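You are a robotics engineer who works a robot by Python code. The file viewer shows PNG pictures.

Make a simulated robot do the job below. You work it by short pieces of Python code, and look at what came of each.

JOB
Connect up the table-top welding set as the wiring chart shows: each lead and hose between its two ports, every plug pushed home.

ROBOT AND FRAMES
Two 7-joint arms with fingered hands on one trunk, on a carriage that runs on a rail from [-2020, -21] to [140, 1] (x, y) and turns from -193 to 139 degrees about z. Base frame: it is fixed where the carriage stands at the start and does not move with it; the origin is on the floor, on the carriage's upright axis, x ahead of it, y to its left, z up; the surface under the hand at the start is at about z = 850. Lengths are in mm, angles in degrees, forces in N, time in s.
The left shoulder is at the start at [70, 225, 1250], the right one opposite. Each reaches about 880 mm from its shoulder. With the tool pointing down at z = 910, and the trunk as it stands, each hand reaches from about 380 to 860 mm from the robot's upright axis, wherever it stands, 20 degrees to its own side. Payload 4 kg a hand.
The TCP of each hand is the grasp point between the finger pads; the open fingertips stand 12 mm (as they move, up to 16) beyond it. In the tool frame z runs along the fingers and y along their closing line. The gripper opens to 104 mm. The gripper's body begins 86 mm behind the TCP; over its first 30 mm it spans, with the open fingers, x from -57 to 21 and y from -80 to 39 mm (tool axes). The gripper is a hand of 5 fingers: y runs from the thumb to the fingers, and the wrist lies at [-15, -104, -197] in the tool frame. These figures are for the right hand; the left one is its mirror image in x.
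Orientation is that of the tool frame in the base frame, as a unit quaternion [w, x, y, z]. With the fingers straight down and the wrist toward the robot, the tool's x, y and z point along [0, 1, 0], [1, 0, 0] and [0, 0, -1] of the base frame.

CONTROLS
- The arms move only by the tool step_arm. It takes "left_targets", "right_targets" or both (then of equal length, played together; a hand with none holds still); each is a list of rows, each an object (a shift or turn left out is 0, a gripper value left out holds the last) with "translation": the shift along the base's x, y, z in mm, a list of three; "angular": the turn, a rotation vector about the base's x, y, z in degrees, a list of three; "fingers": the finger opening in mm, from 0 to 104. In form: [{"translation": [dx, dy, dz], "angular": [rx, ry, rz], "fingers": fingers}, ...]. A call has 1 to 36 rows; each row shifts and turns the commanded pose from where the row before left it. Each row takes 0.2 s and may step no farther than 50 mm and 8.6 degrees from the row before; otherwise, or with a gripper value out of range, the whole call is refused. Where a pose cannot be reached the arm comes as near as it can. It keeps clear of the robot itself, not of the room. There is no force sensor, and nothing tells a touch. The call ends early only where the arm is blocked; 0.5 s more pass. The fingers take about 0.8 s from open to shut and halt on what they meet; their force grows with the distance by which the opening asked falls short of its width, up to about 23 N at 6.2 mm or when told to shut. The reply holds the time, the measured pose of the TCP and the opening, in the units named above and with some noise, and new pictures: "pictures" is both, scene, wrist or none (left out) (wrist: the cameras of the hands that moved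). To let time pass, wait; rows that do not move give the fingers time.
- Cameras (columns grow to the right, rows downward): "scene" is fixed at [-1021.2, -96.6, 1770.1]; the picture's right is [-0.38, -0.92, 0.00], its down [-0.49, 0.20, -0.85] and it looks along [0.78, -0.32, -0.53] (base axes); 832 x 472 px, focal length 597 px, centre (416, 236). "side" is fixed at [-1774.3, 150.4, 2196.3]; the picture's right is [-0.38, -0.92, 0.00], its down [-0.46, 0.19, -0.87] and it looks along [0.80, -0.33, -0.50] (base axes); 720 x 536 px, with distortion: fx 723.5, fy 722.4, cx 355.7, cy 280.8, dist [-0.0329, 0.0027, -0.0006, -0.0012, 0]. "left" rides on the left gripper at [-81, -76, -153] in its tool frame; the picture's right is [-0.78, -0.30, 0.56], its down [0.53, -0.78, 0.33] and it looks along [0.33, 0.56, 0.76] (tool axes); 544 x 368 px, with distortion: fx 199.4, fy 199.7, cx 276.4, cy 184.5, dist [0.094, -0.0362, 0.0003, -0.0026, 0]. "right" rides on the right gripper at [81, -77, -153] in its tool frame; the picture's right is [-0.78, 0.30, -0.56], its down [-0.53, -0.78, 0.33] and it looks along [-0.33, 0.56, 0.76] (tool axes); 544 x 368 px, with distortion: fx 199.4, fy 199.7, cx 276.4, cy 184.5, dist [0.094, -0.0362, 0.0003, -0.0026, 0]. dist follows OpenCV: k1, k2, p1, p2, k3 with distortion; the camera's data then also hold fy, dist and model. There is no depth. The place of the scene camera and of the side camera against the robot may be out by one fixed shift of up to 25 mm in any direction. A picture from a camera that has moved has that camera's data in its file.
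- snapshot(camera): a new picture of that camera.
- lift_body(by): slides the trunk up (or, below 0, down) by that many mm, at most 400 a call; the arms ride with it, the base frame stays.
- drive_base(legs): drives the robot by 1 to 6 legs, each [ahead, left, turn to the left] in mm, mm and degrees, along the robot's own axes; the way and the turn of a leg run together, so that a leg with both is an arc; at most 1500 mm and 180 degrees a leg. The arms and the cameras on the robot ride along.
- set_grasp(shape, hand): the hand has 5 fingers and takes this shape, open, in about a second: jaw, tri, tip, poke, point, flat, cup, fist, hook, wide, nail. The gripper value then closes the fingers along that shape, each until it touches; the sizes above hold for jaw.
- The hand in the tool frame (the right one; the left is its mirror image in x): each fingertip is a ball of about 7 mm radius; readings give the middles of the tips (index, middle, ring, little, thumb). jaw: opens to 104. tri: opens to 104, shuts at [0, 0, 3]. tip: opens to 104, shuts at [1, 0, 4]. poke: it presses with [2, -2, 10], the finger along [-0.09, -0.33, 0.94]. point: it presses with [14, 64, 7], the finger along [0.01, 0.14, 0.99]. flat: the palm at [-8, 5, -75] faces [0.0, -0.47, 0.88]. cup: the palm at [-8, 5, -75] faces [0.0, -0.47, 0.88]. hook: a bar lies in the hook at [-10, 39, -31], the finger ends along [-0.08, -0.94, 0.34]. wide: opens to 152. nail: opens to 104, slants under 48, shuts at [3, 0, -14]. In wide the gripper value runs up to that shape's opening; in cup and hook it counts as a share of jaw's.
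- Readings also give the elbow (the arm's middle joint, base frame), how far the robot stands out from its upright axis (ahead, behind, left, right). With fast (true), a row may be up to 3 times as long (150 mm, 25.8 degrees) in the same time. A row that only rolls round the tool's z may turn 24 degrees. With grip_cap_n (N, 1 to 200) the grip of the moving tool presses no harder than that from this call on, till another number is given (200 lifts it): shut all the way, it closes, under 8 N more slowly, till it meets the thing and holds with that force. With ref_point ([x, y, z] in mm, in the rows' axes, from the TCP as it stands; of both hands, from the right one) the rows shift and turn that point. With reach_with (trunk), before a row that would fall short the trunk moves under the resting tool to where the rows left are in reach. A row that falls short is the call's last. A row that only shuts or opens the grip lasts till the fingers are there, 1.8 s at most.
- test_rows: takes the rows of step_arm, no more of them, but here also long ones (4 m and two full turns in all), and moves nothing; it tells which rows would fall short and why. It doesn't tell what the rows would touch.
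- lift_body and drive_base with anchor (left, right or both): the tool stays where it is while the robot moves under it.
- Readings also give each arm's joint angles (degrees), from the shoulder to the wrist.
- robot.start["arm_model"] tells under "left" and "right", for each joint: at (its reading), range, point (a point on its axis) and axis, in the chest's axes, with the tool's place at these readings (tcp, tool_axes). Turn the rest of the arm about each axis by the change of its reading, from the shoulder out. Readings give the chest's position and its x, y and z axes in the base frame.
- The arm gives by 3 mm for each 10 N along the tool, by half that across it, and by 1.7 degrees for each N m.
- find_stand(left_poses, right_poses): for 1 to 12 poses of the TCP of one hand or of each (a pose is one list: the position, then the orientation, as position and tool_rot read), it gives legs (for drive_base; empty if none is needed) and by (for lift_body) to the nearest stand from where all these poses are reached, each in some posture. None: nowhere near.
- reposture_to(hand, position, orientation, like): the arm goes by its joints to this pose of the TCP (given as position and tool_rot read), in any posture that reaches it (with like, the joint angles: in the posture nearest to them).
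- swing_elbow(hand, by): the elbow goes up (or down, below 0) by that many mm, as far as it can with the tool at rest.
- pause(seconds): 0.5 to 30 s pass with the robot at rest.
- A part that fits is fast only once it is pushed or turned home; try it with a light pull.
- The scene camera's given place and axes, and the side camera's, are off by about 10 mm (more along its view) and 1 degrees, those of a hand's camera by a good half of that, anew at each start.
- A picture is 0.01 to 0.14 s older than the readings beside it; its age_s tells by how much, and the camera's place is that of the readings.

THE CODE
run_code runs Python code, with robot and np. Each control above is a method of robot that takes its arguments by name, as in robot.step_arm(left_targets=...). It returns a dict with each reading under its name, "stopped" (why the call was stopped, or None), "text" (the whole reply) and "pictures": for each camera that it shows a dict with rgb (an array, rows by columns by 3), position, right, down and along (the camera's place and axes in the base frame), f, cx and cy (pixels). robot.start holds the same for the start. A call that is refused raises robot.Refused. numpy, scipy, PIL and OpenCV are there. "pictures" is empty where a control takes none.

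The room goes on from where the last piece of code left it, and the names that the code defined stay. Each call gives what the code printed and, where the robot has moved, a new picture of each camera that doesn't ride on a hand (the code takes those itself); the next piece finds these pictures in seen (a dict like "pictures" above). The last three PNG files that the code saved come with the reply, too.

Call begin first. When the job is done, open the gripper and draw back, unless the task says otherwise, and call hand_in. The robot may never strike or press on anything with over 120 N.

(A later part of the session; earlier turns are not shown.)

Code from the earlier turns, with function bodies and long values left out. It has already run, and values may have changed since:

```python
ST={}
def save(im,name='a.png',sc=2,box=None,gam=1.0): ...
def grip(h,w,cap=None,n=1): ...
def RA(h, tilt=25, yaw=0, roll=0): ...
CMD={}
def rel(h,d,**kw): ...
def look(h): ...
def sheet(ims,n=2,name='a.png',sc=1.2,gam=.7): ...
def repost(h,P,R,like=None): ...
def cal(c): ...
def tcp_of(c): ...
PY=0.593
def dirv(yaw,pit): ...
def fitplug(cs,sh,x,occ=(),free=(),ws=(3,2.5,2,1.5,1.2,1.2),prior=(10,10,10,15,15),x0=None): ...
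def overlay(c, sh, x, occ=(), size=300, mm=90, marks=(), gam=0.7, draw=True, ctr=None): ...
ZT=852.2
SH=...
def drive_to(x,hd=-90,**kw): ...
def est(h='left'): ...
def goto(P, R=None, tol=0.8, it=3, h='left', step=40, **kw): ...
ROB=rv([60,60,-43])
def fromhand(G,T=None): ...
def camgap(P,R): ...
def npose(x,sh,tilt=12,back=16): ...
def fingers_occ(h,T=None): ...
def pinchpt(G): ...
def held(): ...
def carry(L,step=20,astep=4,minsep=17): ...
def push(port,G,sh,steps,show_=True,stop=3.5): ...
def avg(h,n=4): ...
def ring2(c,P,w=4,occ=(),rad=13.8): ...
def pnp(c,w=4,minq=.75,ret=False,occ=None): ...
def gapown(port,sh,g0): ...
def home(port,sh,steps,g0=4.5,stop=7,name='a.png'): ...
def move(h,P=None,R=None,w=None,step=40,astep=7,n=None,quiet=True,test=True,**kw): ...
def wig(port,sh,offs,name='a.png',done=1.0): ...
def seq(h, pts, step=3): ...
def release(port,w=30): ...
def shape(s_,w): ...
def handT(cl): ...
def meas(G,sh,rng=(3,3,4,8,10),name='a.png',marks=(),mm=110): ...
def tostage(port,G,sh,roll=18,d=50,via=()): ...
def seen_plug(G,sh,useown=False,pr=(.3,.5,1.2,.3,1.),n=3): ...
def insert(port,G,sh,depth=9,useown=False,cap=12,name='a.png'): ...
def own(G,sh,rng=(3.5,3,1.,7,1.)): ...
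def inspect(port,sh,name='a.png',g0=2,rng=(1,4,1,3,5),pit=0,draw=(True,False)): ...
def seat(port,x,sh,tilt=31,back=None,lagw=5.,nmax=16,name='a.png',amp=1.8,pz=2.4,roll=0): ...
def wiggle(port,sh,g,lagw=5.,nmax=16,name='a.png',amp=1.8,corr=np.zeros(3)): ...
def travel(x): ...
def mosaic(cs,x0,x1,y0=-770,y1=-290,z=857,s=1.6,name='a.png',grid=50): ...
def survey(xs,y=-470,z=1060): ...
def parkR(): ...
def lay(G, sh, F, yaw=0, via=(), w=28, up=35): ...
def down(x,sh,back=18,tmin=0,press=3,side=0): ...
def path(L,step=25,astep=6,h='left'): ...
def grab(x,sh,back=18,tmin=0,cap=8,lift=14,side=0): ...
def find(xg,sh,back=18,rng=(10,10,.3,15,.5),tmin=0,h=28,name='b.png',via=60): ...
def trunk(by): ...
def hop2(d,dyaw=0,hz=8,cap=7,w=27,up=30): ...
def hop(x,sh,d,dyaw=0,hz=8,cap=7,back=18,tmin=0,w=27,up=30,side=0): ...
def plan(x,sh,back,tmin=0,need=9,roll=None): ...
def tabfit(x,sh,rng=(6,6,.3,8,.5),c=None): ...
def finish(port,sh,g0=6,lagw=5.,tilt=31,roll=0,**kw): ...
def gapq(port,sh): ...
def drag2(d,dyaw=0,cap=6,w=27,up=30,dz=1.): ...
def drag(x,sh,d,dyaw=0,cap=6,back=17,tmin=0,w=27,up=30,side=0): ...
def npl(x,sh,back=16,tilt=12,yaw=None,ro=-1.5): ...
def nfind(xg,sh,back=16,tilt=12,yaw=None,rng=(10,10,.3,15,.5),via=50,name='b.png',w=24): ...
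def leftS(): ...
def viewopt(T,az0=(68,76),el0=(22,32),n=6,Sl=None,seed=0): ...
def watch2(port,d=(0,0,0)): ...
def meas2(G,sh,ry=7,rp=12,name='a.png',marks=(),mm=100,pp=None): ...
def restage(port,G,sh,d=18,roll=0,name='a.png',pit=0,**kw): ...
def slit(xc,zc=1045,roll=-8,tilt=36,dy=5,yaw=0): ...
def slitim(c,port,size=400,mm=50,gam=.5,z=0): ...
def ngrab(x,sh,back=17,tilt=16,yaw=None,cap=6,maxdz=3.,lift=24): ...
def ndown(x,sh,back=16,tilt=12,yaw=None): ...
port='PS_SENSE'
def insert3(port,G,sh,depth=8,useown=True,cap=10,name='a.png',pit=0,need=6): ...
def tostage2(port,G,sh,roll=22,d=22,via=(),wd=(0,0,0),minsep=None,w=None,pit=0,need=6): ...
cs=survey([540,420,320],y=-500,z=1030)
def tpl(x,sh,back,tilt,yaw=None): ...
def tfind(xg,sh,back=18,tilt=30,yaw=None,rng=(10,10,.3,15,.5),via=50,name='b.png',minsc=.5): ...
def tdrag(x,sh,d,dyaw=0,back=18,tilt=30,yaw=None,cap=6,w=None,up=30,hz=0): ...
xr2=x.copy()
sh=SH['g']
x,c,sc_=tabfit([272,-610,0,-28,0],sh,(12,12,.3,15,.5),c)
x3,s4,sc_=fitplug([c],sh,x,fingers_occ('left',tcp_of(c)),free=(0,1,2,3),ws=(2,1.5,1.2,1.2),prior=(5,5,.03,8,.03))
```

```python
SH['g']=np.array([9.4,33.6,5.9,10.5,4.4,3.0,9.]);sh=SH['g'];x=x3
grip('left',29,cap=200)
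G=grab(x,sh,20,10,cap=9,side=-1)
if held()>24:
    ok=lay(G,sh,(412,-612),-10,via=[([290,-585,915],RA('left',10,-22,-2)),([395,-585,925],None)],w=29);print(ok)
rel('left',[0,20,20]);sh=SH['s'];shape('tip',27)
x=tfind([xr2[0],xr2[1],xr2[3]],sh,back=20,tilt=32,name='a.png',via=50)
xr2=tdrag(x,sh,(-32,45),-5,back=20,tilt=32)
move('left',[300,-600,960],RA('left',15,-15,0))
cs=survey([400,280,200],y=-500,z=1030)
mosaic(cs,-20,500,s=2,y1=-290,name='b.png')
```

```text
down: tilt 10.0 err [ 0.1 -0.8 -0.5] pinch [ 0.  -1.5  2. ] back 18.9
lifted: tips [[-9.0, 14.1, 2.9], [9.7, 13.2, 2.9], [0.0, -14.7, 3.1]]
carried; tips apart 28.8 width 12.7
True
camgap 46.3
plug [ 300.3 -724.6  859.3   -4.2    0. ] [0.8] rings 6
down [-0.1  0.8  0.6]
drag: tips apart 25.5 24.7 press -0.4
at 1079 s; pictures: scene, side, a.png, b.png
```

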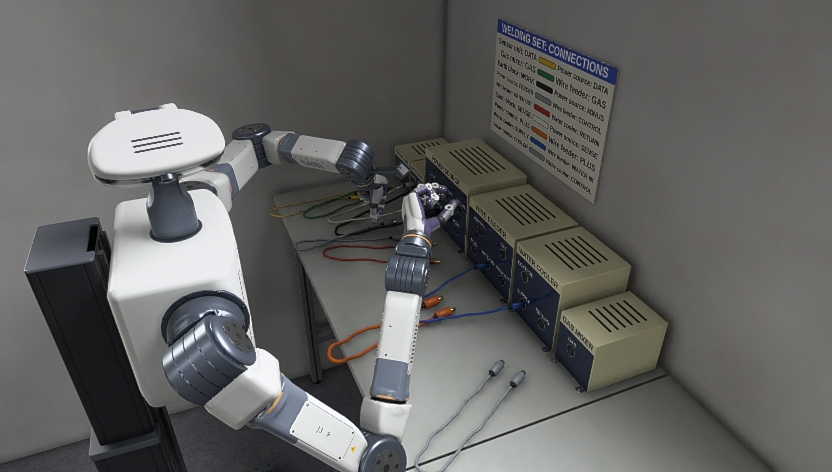

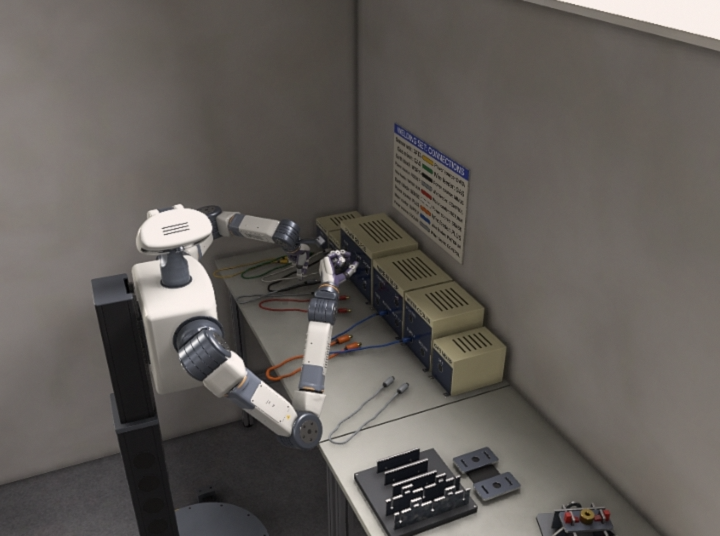

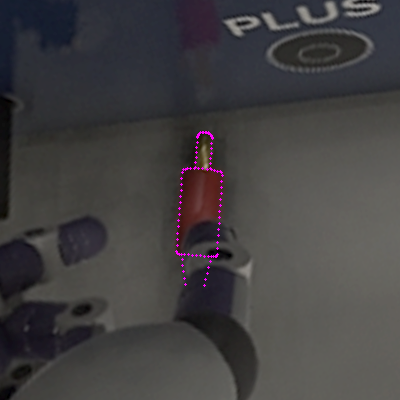

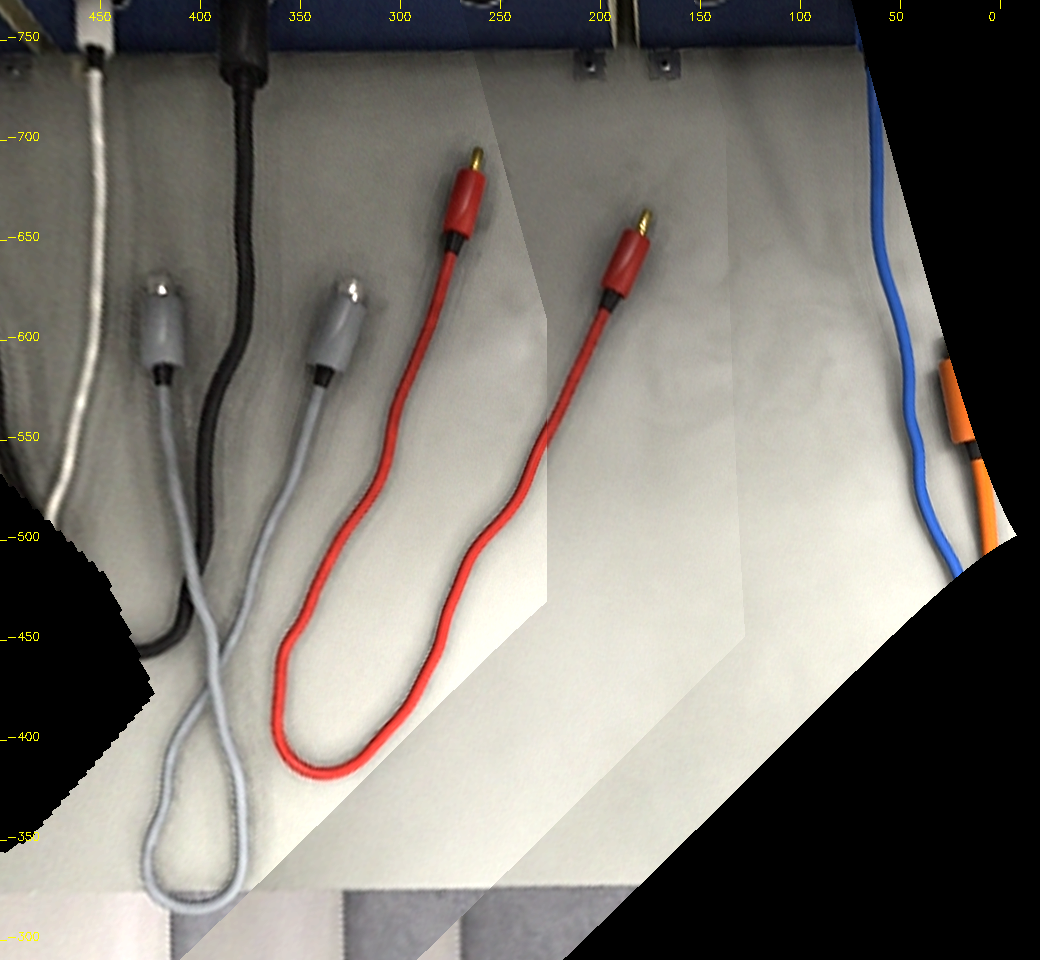

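```python
QR=[95,34,-102,118,-46,-38,54]
def travel(x):
    x0=ST['robot x, y, heading'][0]
    p=CMD['right'][0]
    if p[0]>x0+150: move('right',p+[-70,50,0])
    move('right',[x0+60,-560,1200],ROB)
    p=CMD['left'][0];move('left',[p[0],max(p[1],-650),max(p[2],1000)]);move('left',[x0+430,-570,1080],RA('left',20,-10))
    if ST['right_elbow'][2]<1080: repost('right',[x0+60,-560,1200],ROB,like=QR)
    drive_to(x)
travel(-400)
sh=SH['p'];shape('tri',32)
cs=survey([120,0],y=-500,z=1030)
mosaic(cs,-260,260,s=2,y1=-270,name='b.png')
```

```text
None [ -71.9 -560.5 1200.9] [93.7, 33.9, -102.5, 118.8, -47.2, -39.4, 53.7] [-542.3, -352.9, 1212.3]
drive None [-414.1, -3.0, -90.9] [  23.9 -569.7 1078.7] [-345.6 -563.2 1200. ]
at 1093 s; pictures: scene, side, b.png
```

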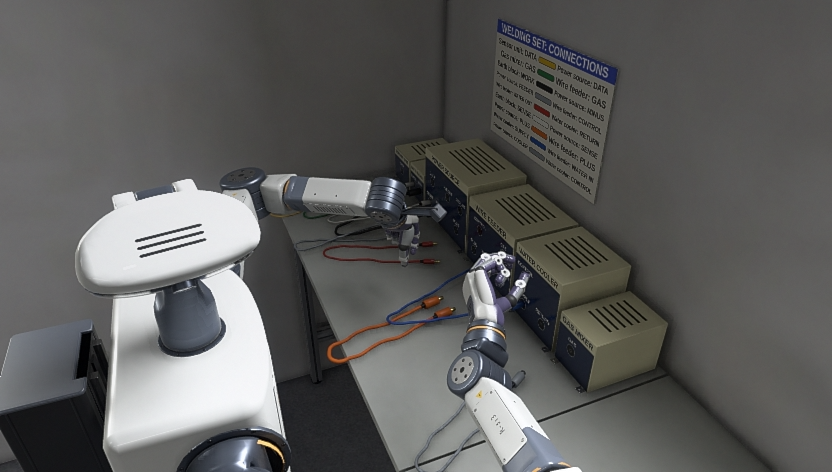

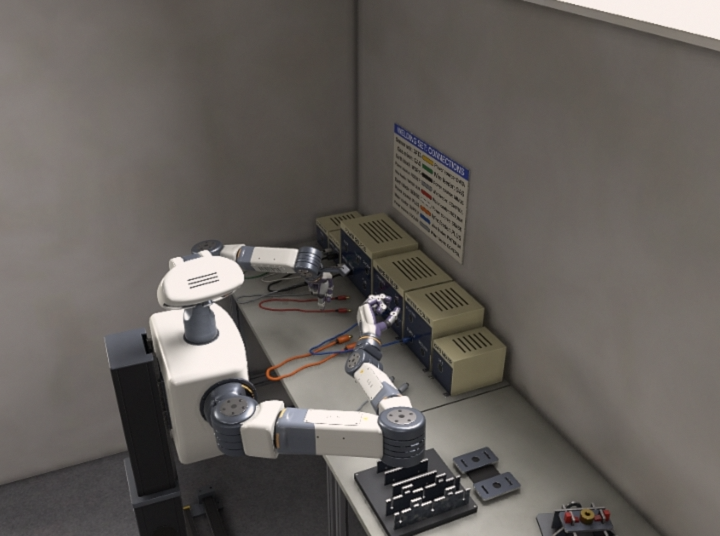

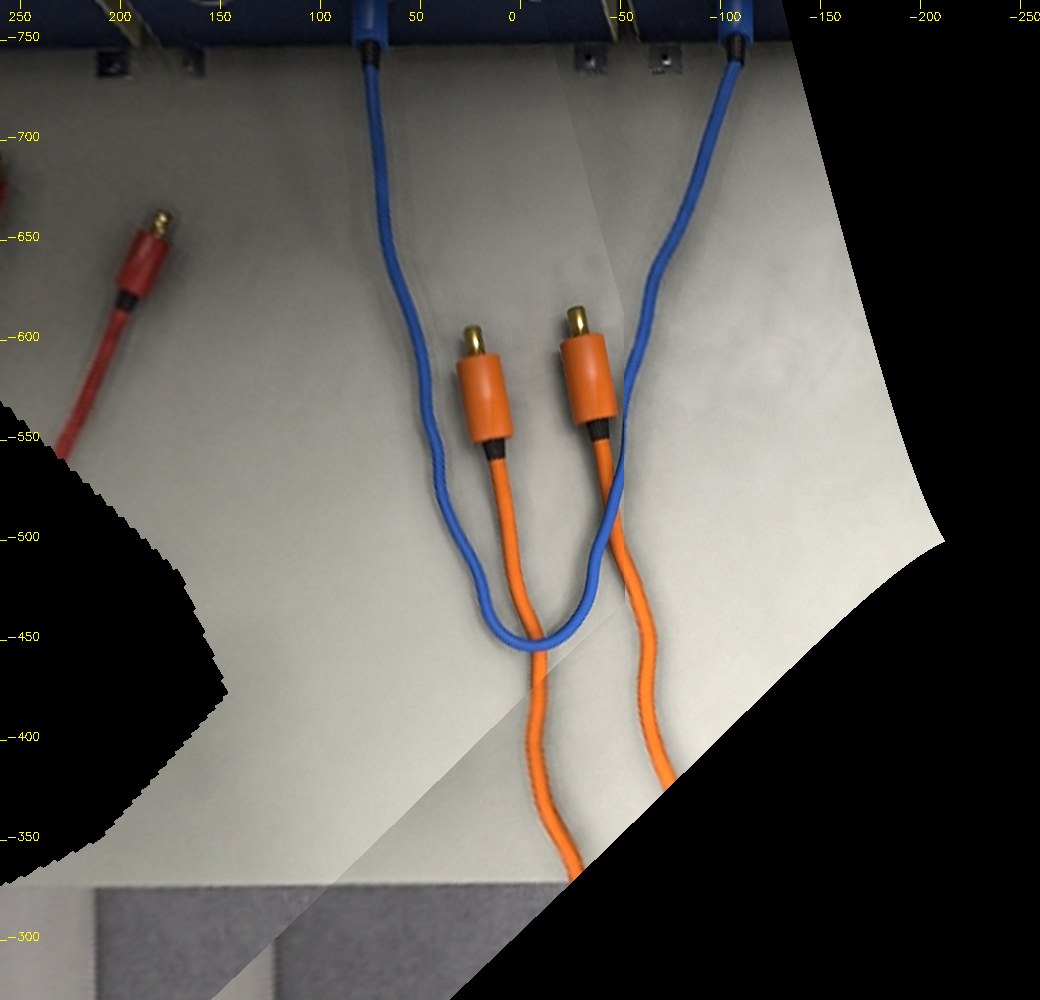

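```python
grip('left',29,cap=200)
x=find([-31,-601,9],sh,back=22,tmin=14)
G=grab(x,sh,22,14,cap=10,side=1.5)
if held()>25:
    ok=lay(G,sh,(105,-612),22,via=[([-25,-585,915],None),([85,-590,925],None)],w=31);print(ok)
cs=survey([200,80],y=-500,z=1030)
mosaic(cs,-160,360,s=1.6,y1=-270,name='a.png')
```

```text
plug [ -29.6 -598.   862.7   10.6    0. ] [0.8] tilt 14.0 yaw 10.6 rings 3
down: tilt 14.0 err [ 0.  -1.2  2.4] pinch [ 0.  -2.2  5.1] back 19.1
lifted: tips [[-7.5, 15.8, 3.1], [9.2, 14.7, 3.7], [0.6, -15.5, 2.8]]
carried; tips apart 31.3 width 18.2
True
at 1112 s; pictures: scene, side, b.png, a.png
```

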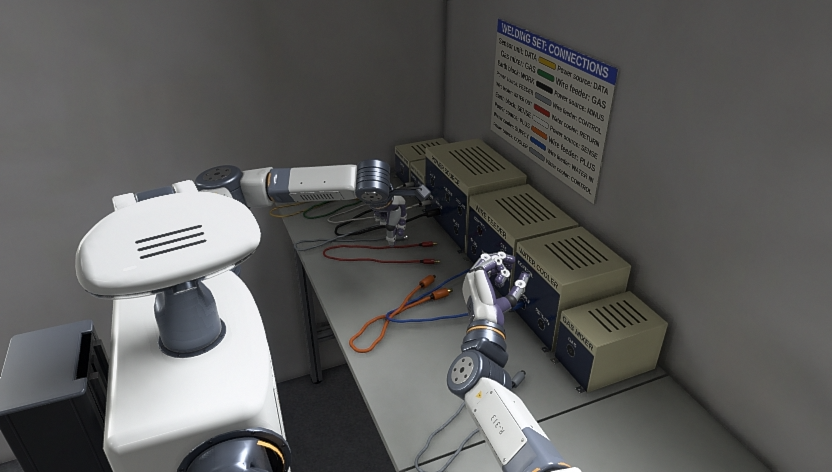

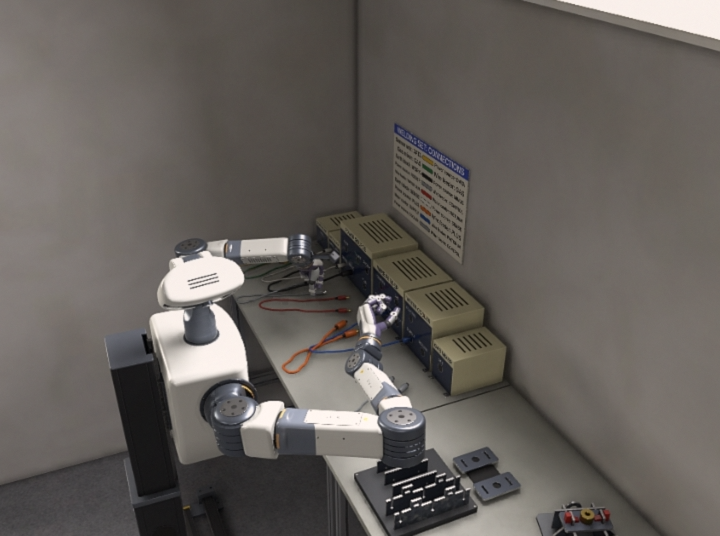

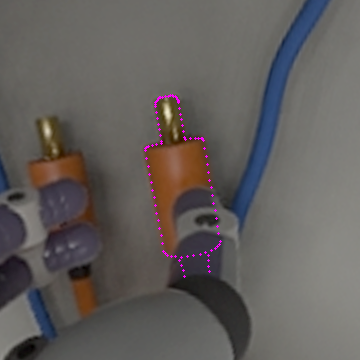

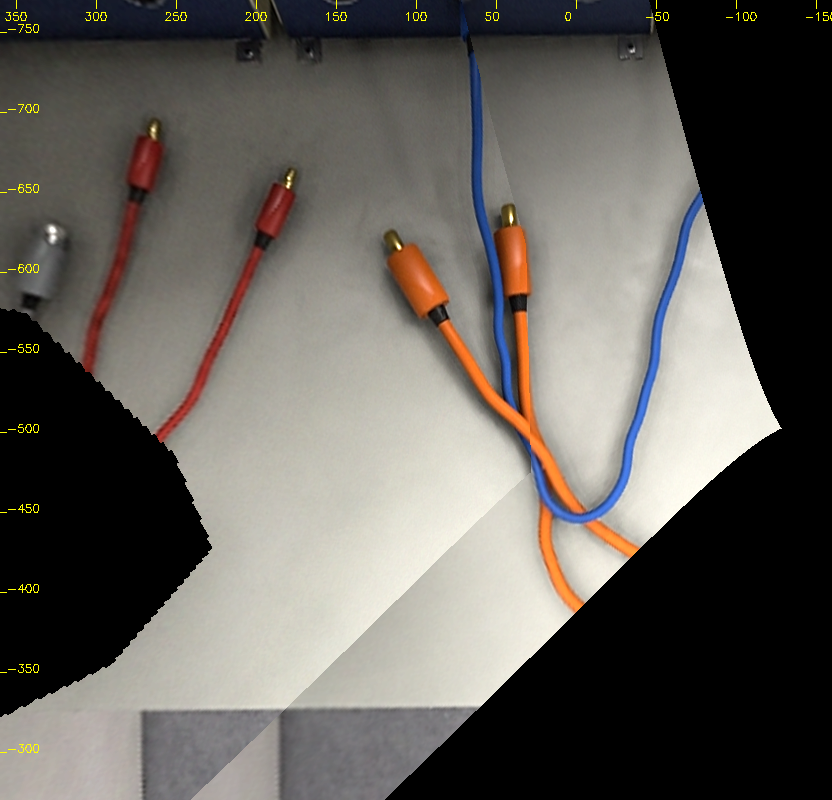

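```python
move('left',[30,-560,1050],RA('left',20,-15));drive_to(-270)
sh=SH['s'];shape('nail',24)
x=nfind([181,-653,-22],sh,back=18,tilt=20,via=50)
G=ngrab(x,sh,18,20);print(G)
ok=carry([([180,-600,930],None),([160,-570,975],RA('left',20,-20,0))],step=14,astep=4,minsep=18)
if ok:
    drive_to(-600);print(held())
c=cal(look('left'));save(overlay(c,sh,fromhand(G,tcp_of(c)),(),400,100,draw=True),'a.png',1)
```

```text
drive None [-264.8, -4.0, -90.6] [ 176.1 -558.5 1052. ] [-200.3 -560.2 1200.3]
camgap 99.7
plug [ 181.5 -650.8  859.3  -23.6    0. ] [0.8] rings 2
 z 2.7 lag -0.5; z 0.7 lag -0.1; z -1.6 lag 0.1; z -2.2 lag 2.0;[[-1.8, 18.6, -14.0], [9.6, -4.4, -47.8], [-2.1, -19.0, -15.9]]
pinch [  0.    1.3 -16.9] [-19.5   1.   -9.7] [0.8]
lifted [[-3.1, 12.0, -14.4], [9.0, -4.2, -53.7], [-3.1, -14.9, -14.7]] 26.9
(array([-19.1,  -1.5,  -9.2]), array([-0.9, -0. ,  0.3]))
carried; tips apart 25.5 width 10.6
drive None [-603.2, -6.5, -90.8] [-171.4 -572.5  974.3] [-532.4 -564.4 1200.8]
26.2
at 1135 s; pictures: scene, side, b.png, a.png
```

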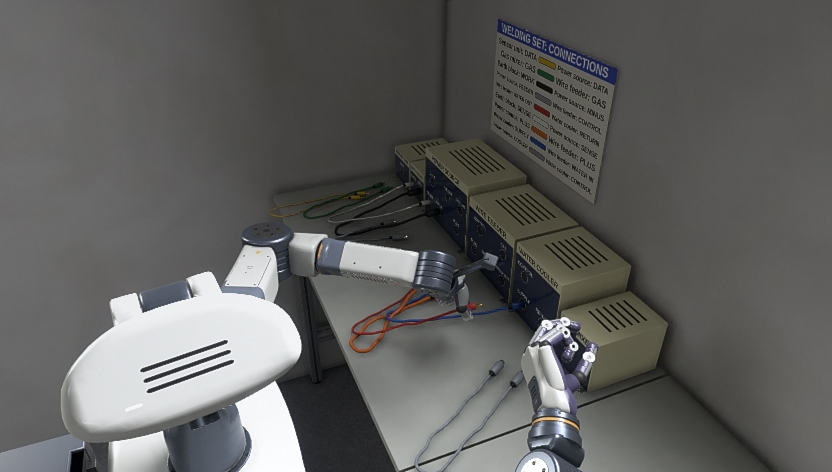

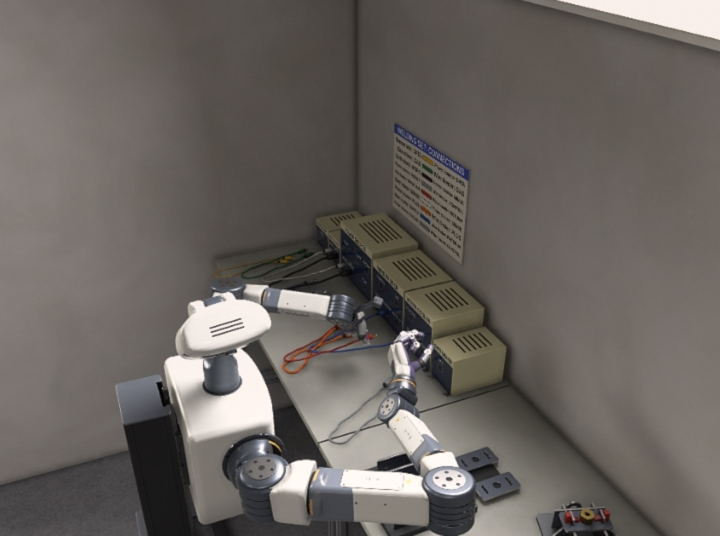

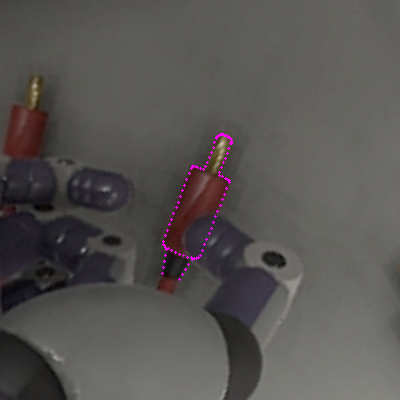

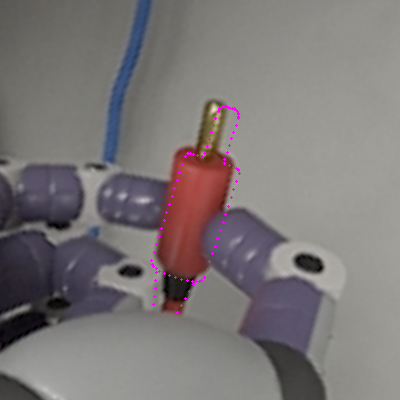

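```python
port='WC_RETURN'
G,x=tostage2(port,G,sh,roll=20,d=24,via=[([-182,-610,940],RA('left',20,-3,6))])
G,x=restage(port,G,sh,14,name='b.png')
```

```text
gaps [np.float64(35.0), np.float64(25.2), np.float64(25.0), np.float64(19.6)]
carried; tips apart 26.7 width 11.4
off [-6.4 26.5  3.3 -8.2  5.6] [0.8 0.7] pinch [  0.   -1.9 -17.2] [-0.94, -0.17, 0.3] [1, 2] 25.6
gaps [np.float64(20.1), np.float64(20.1), np.float64(16.2)] tilt 17.5
off [-1.7 15.4 -1.1 -2.7 -2.3] [0.8 0.9] pinch [  0.   -1.3 -16.8] [-0.92, -0.2, 0.35] [None, 2] 25.6
at 1148 s; pictures: scene, side, a.png, b.png
```

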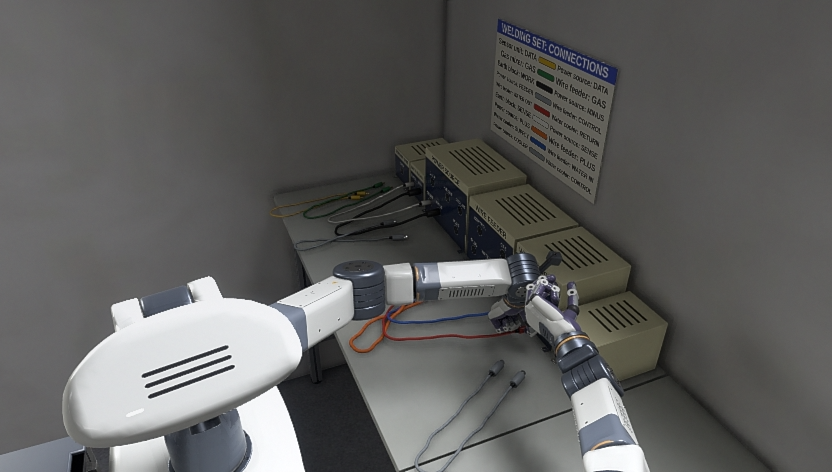

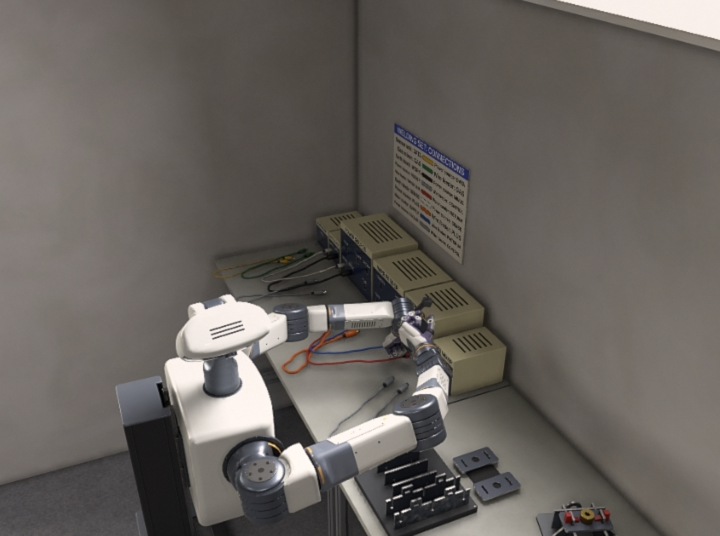

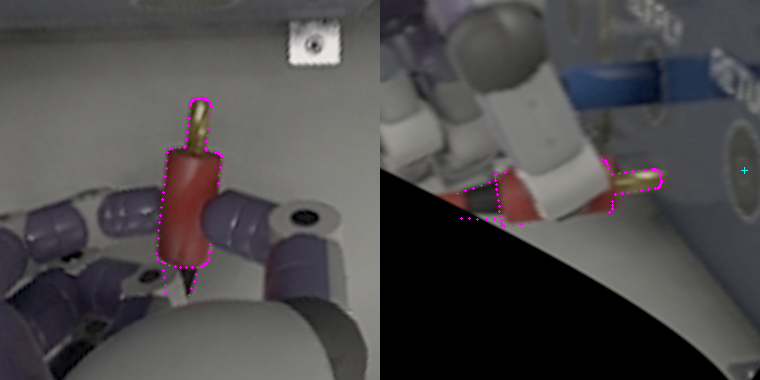

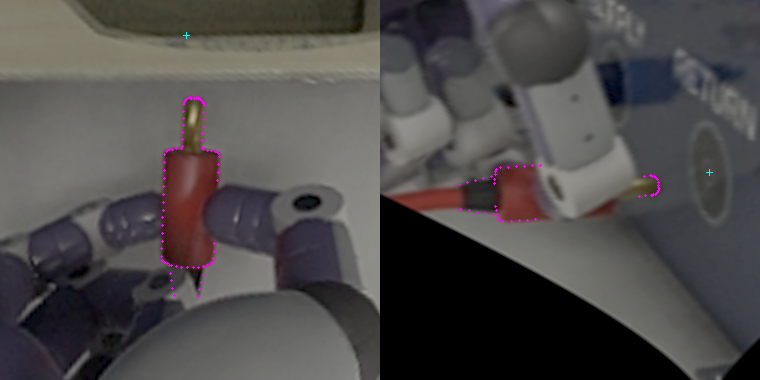

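```python
r_=insert3(port,G,sh,depth=8,useown=False,cap=9,pit=1);print(r_)
```

```text
off [-0.9  9.  -1.  -0.  -1.1] by readings [-0.9  9.1  0.3] [0.9] 25.6
 off [ 0.2  4.9 -1.  -0.1 -2.1] by readings [0.2 5.3 2. ] [0.9] 25.6
 off [ 0.7  3.7 -0.5 -0.  -2.3] by readings [0.8 4.6 1.6] [0.9] 25.6
 off [ 0.7  4.  -0.4 -0.  -2.3] by readings [0.7 4.7 1.6] [0.9] 25.6
 off [-0.6  3.8  0.4 -0.1 -2.2] by readings [-0.6  3.5  2.5] [0.9] 25.6
  in 0.7 lag 0.3 apart 25.6;  in 2.8 lag 1.2 apart 25.8;  in 4.9 lag 1.6 apart 25.8;  in 6.0 lag 3.0 apart 24.0;  in 8.5 lag 1.5 apart 23.8;
(np.float64(8.518967969950348), np.float64(1.4810320300496524))
at 1166 s; pictures: scene, side, a.png
```

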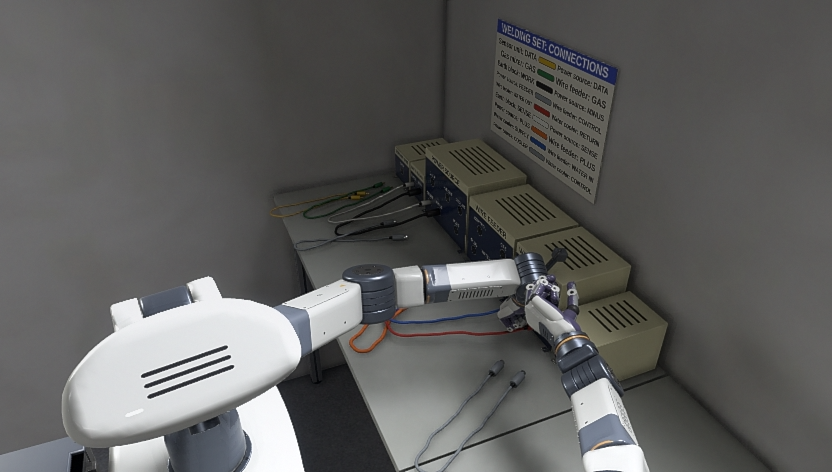

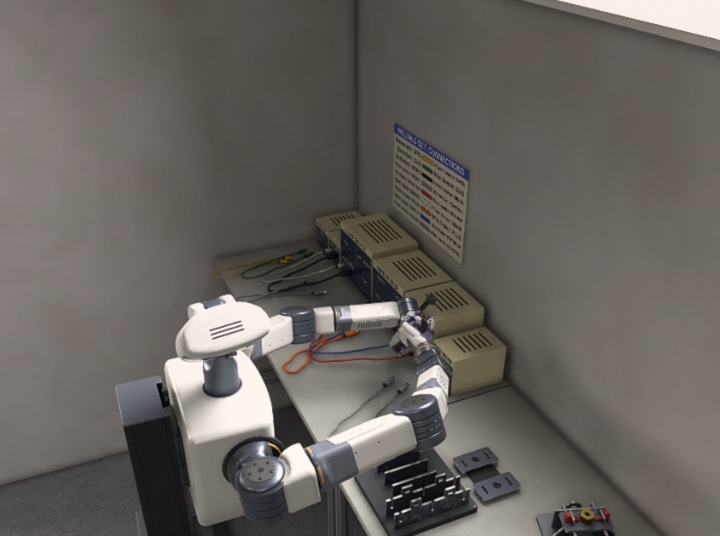

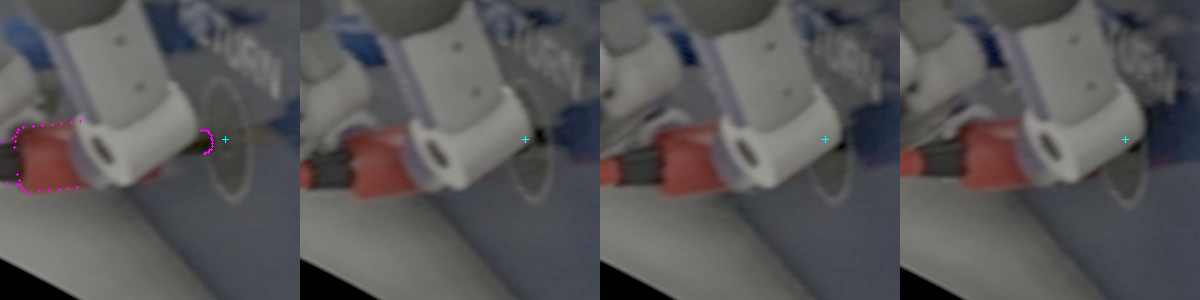

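```python
x=finish(port,sh,g0=5,roll=4,nmax=14,amp=2.2)
```

```text
WC_RETURN gap 6.7 off [ 1.3  6.7 -0.3] [-5.6  2.7] [0.9 0.9]
gap,lag [(7.0, 2.1), (6.8, 4.1), (6.8, 4.6), (6.8, 5.3), (5.3, 4.2), (4.2, 4.5), (4.0, 5.3), (3.8, 5.8), (3.0, 4.7), (2.3, 3.8), (2.0, 4.1), (2.0, 4.0), (0.8, 4.0), (-1.2, 4.1)] apart 23.5
seated False
at 1190 s; pictures: scene, side, b.png
```

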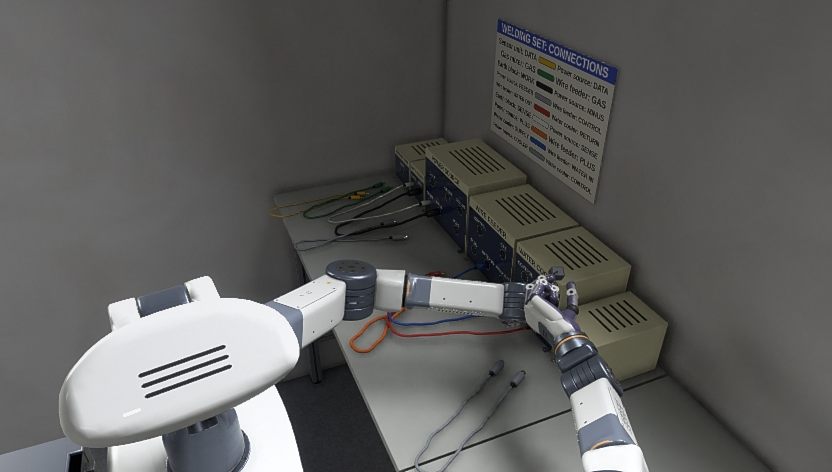

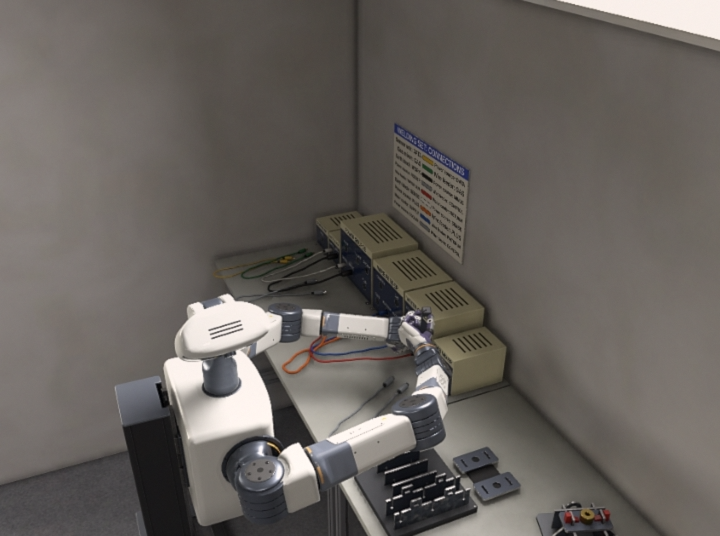

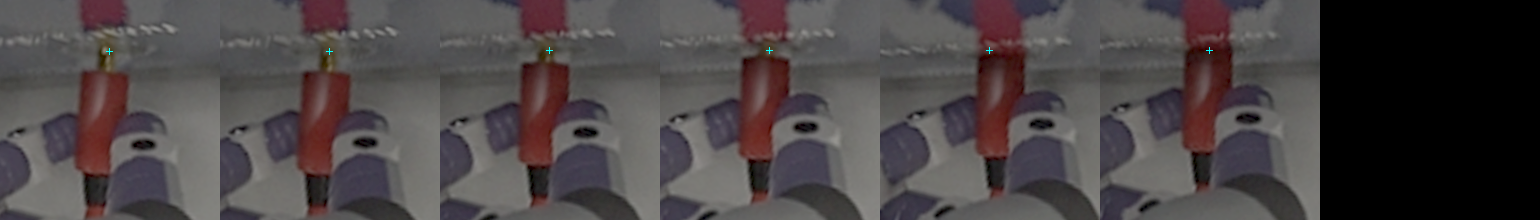

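```python
wiggle(port,sh,0,lagw=4.5,nmax=4,amp=1.2,name=None);release(port,30);x=inspect(port,sh,g0=0)
travel(-230)
cs=survey([300,180,100],y=-500,z=1030)
mosaic(cs,-160,400,s=1.7,y1=-270,name='b.png')
```

```text
gap,lag [(-1.2, 2.6), (-0.8, 4.2), (-1.5, 4.3), (-1.2, 4.6)] apart 23.5
WC_RETURN gap -1.8 off [-0.  -1.8  0.7] [-1.5  0.6] [0.7 0.7]
drive None [-216.2, -2.9, -90.7] [ 208.3 -562.1 1079.1] [-163.9 -555.5 1196.9]
at 1210 s; pictures: scene, side, a.png, b.png
```

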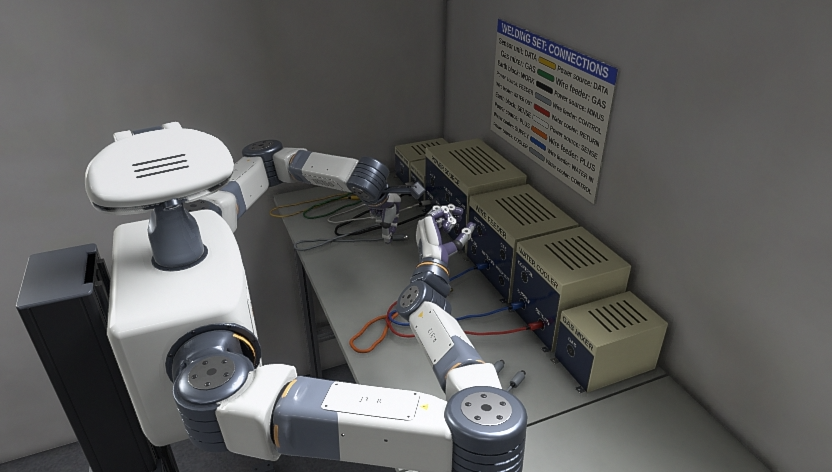

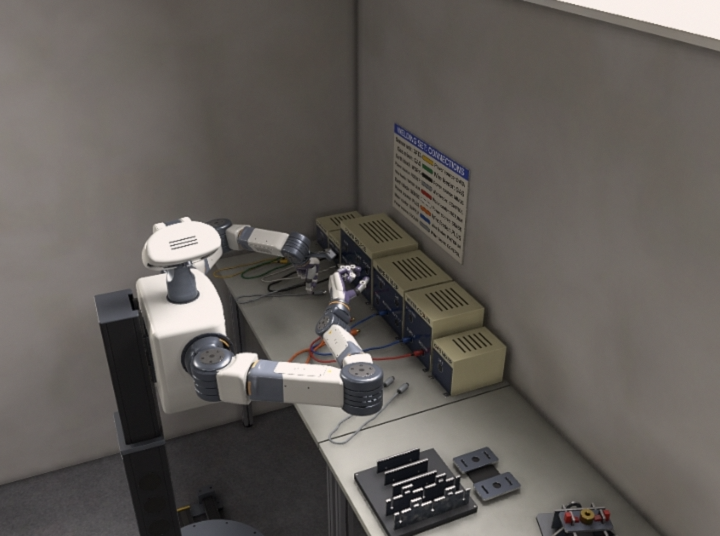

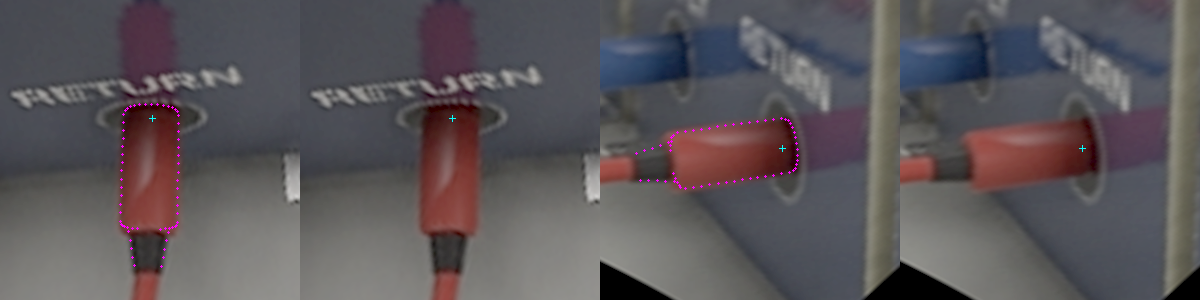

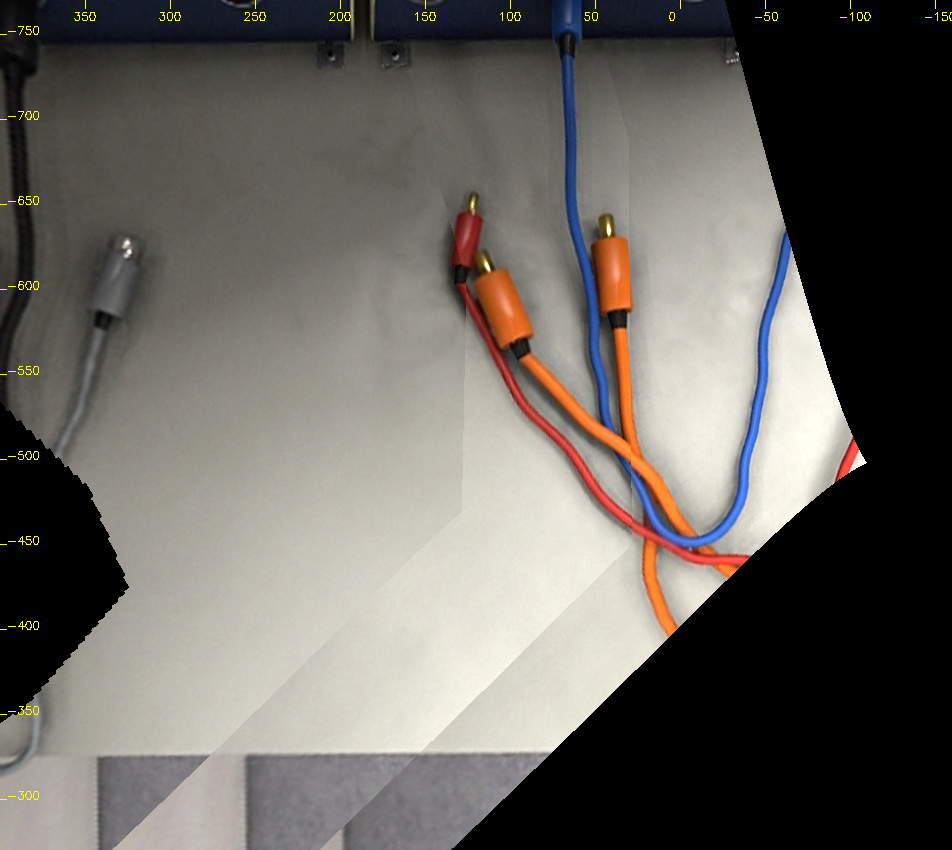

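```python
move('left',[150,-560,1020],RA('left',20,-15));drive_to(-300)
grip('left',24,cap=200)
x=tfind([123,-642,-8],sh,back=9,tilt=20,yaw=3)
xr=tdrag(x,sh,(52,-8),12,back=9,tilt=20,yaw=3,w=25)
shape('nail',24)
x=nfind([xr[0],xr[1],10],sh,back=18,tilt=22,via=0,rng=(12,10,.3,22,.5),name='a.png')
```

```text
drive None [-302.0, -0.9, -90.7] [  67.  -560.5 1019. ] [-241.7 -557.1 1197.9]
camgap 69.8
plug [ 123.3 -641.2  859.2  -10.4    0. ] [0.8] rings 4
down [ 0.  2. -0.]
drag: tips apart 25.9 24.4 press 1.0
camgap 62.7
plug [ 178.5 -649.1  859.3   17.6   -0. ] [0.9] rings 2
at 1228 s; pictures: scene, side, b.png, a.png
```

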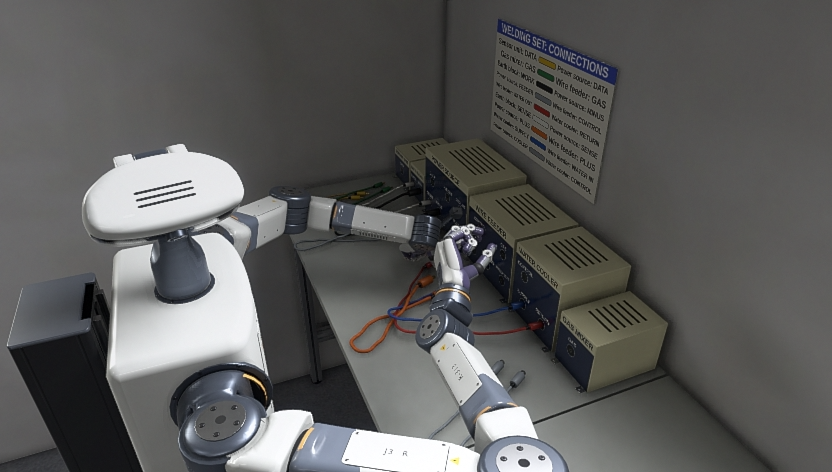

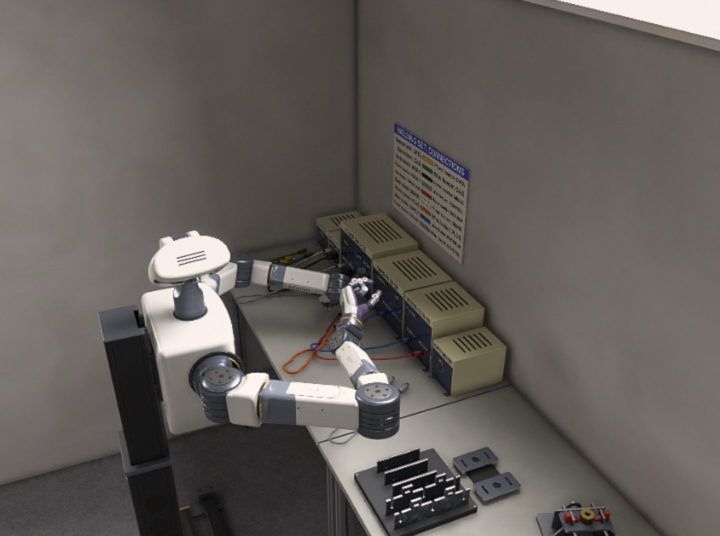

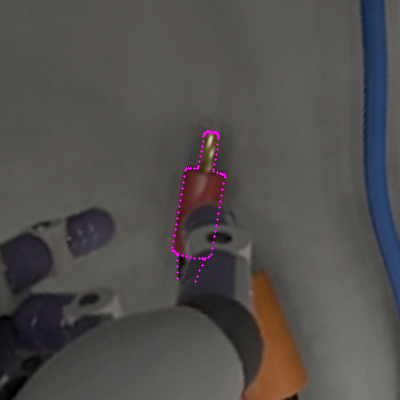

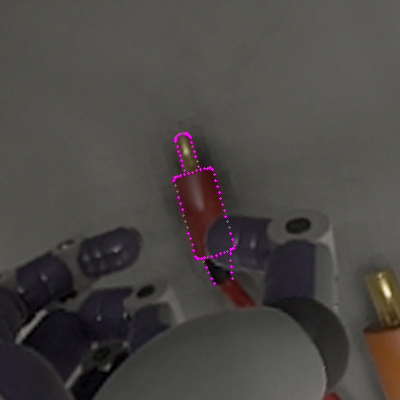

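```python
G=ngrab(x,sh,18,22);print(G)
ok=carry([([150,-600,940],None),([130,-560,1010],RA('left',22,5,0))],step=14,astep=4,minsep=18);assert ok
drive_to(-450);print(held())
port='WF_OUT'
G,x=tostage2(port,G,sh,roll=18,d=22,via=[([-50,-560,1000],RA('left',22,0,0)),([-25,-620,940],RA('left',22,0,8))])
if max(abs(x[3]-PY),abs(x[4]))>3: G,x=restage(port,G,sh,18,name='b.png')
```

```text
z 2.8 lag 0.3; z -0.5 lag -0.5; z -1.5 lag 1.1; z -1.7 lag 3.4;[[-2.1, 19.2, -14.5], [8.6, -3.5, -46.9], [-2.1, -19.6, -15.6]]
pinch [  0.    0.1 -17.2] [-19.2  -0.3  -9.5] [0.8]
lifted [[-3.7, 10.4, -13.7], [8.3, -3.1, -55.0], [-2.7, -14.7, -15.0]] 25.1
(array([-18.6,  -2.2,  -8.7]), array([-0.9, -0. ,  0.4]))
carried; tips apart 23.8 width 9.3
drive None [-450.5, -6.7, -90.7] [ -18.3 -559.3 1012.1] [-391.7 -558.7 1198. ]
23.8
gaps [np.float64(36.6), np.float64(25.7), np.float64(24.8), np.float64(20.4)]
carried; tips apart 24.6 width 8.5
off [-1.2 20.6  3.2  1.1 15.1] [0.8 0.7] pinch [  0.   -1.3 -10.3] [-0.99, -0.06, 0.12] [1, 3] 24.6
gaps [np.float64(17.9), np.float64(17.9), np.float64(10.0)] tilt 7.2
off [-0.4 18.4 -0.1  4.7 -1.9] [0.1 1. ] pinch [  0.   -2.3 -11. ] [-0.99, 0.03, 0.13] [None, 3] 24.6
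at 1252 s; pictures: scene, side, a.png, b.png
```

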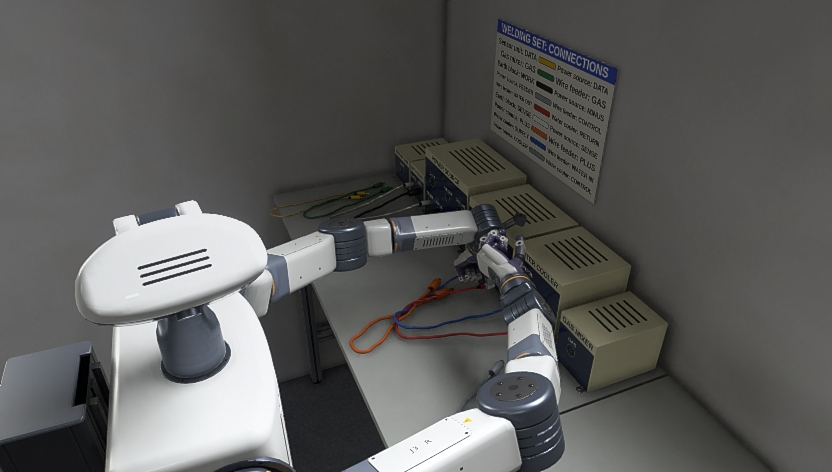

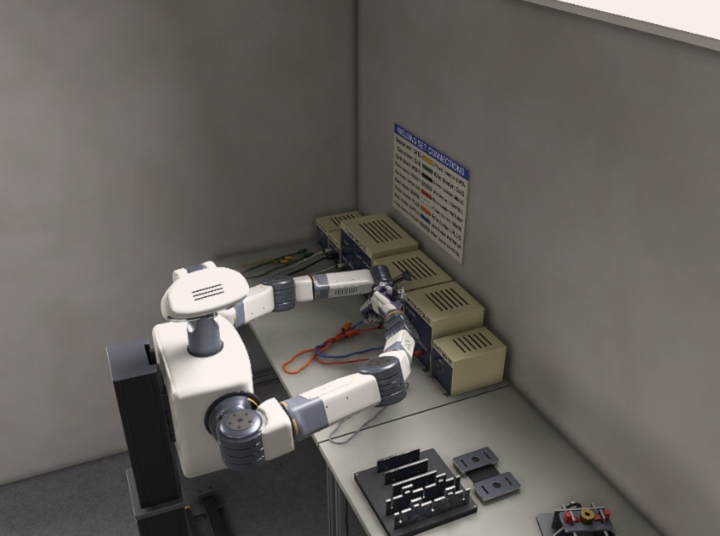

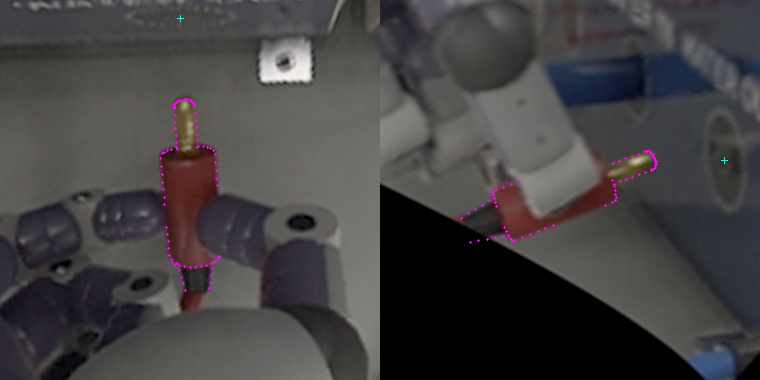

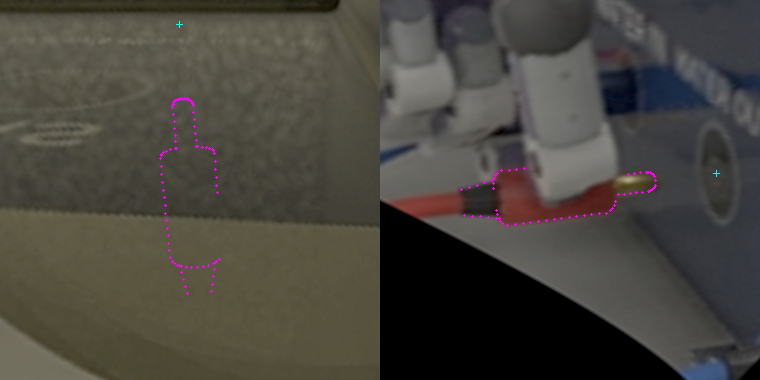

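```python
b_=(G[0]-pinchpt(G))@G[1];d_=np.array([-.99,-.06,.145]);d_/=np.linalg.norm(d_);G=(np.array([0,-1.3,-10.7])+d_*b_,d_);print(G,b_)
r_=insert3(port,G,sh,depth=7.5,useown=False,cap=6,pit=1.5);print(r_)
```

```text
(array([-20.3,  -2.5,  -7.7]), array([-1. , -0.1,  0.1])) 20.543922806292404
 off [1.8 7.5 0.8 0.1 2.3] by readings [1.8 7.7 1.9] [1.] 24.6
 off [-1.1  3.7  0.5  0.2  2.1] by readings [-1.2  3.8 -0. ] [0.9] 24.6
 off [ 1.   3.7 -0.9  0.2  2.2] by readings [ 1.   4.4 -0.8] [1.] 24.6
 off [-0.3  4.5  0.   0.1  2. ] by readings [-0.3  5.2 -0.2] [1.] 24.6
  in 2.6 lag -1.6 apart 24.6;  in 3.7 lag 0.3 apart 24.4;  in 7.1 lag -0.6 apart 24.9;  in 10.4 lag -1.4 apart 24.7;
(np.float64(10.351004462314494), np.float64(-1.351004462314494))
at 1258 s; pictures: scene, side, a.png
```

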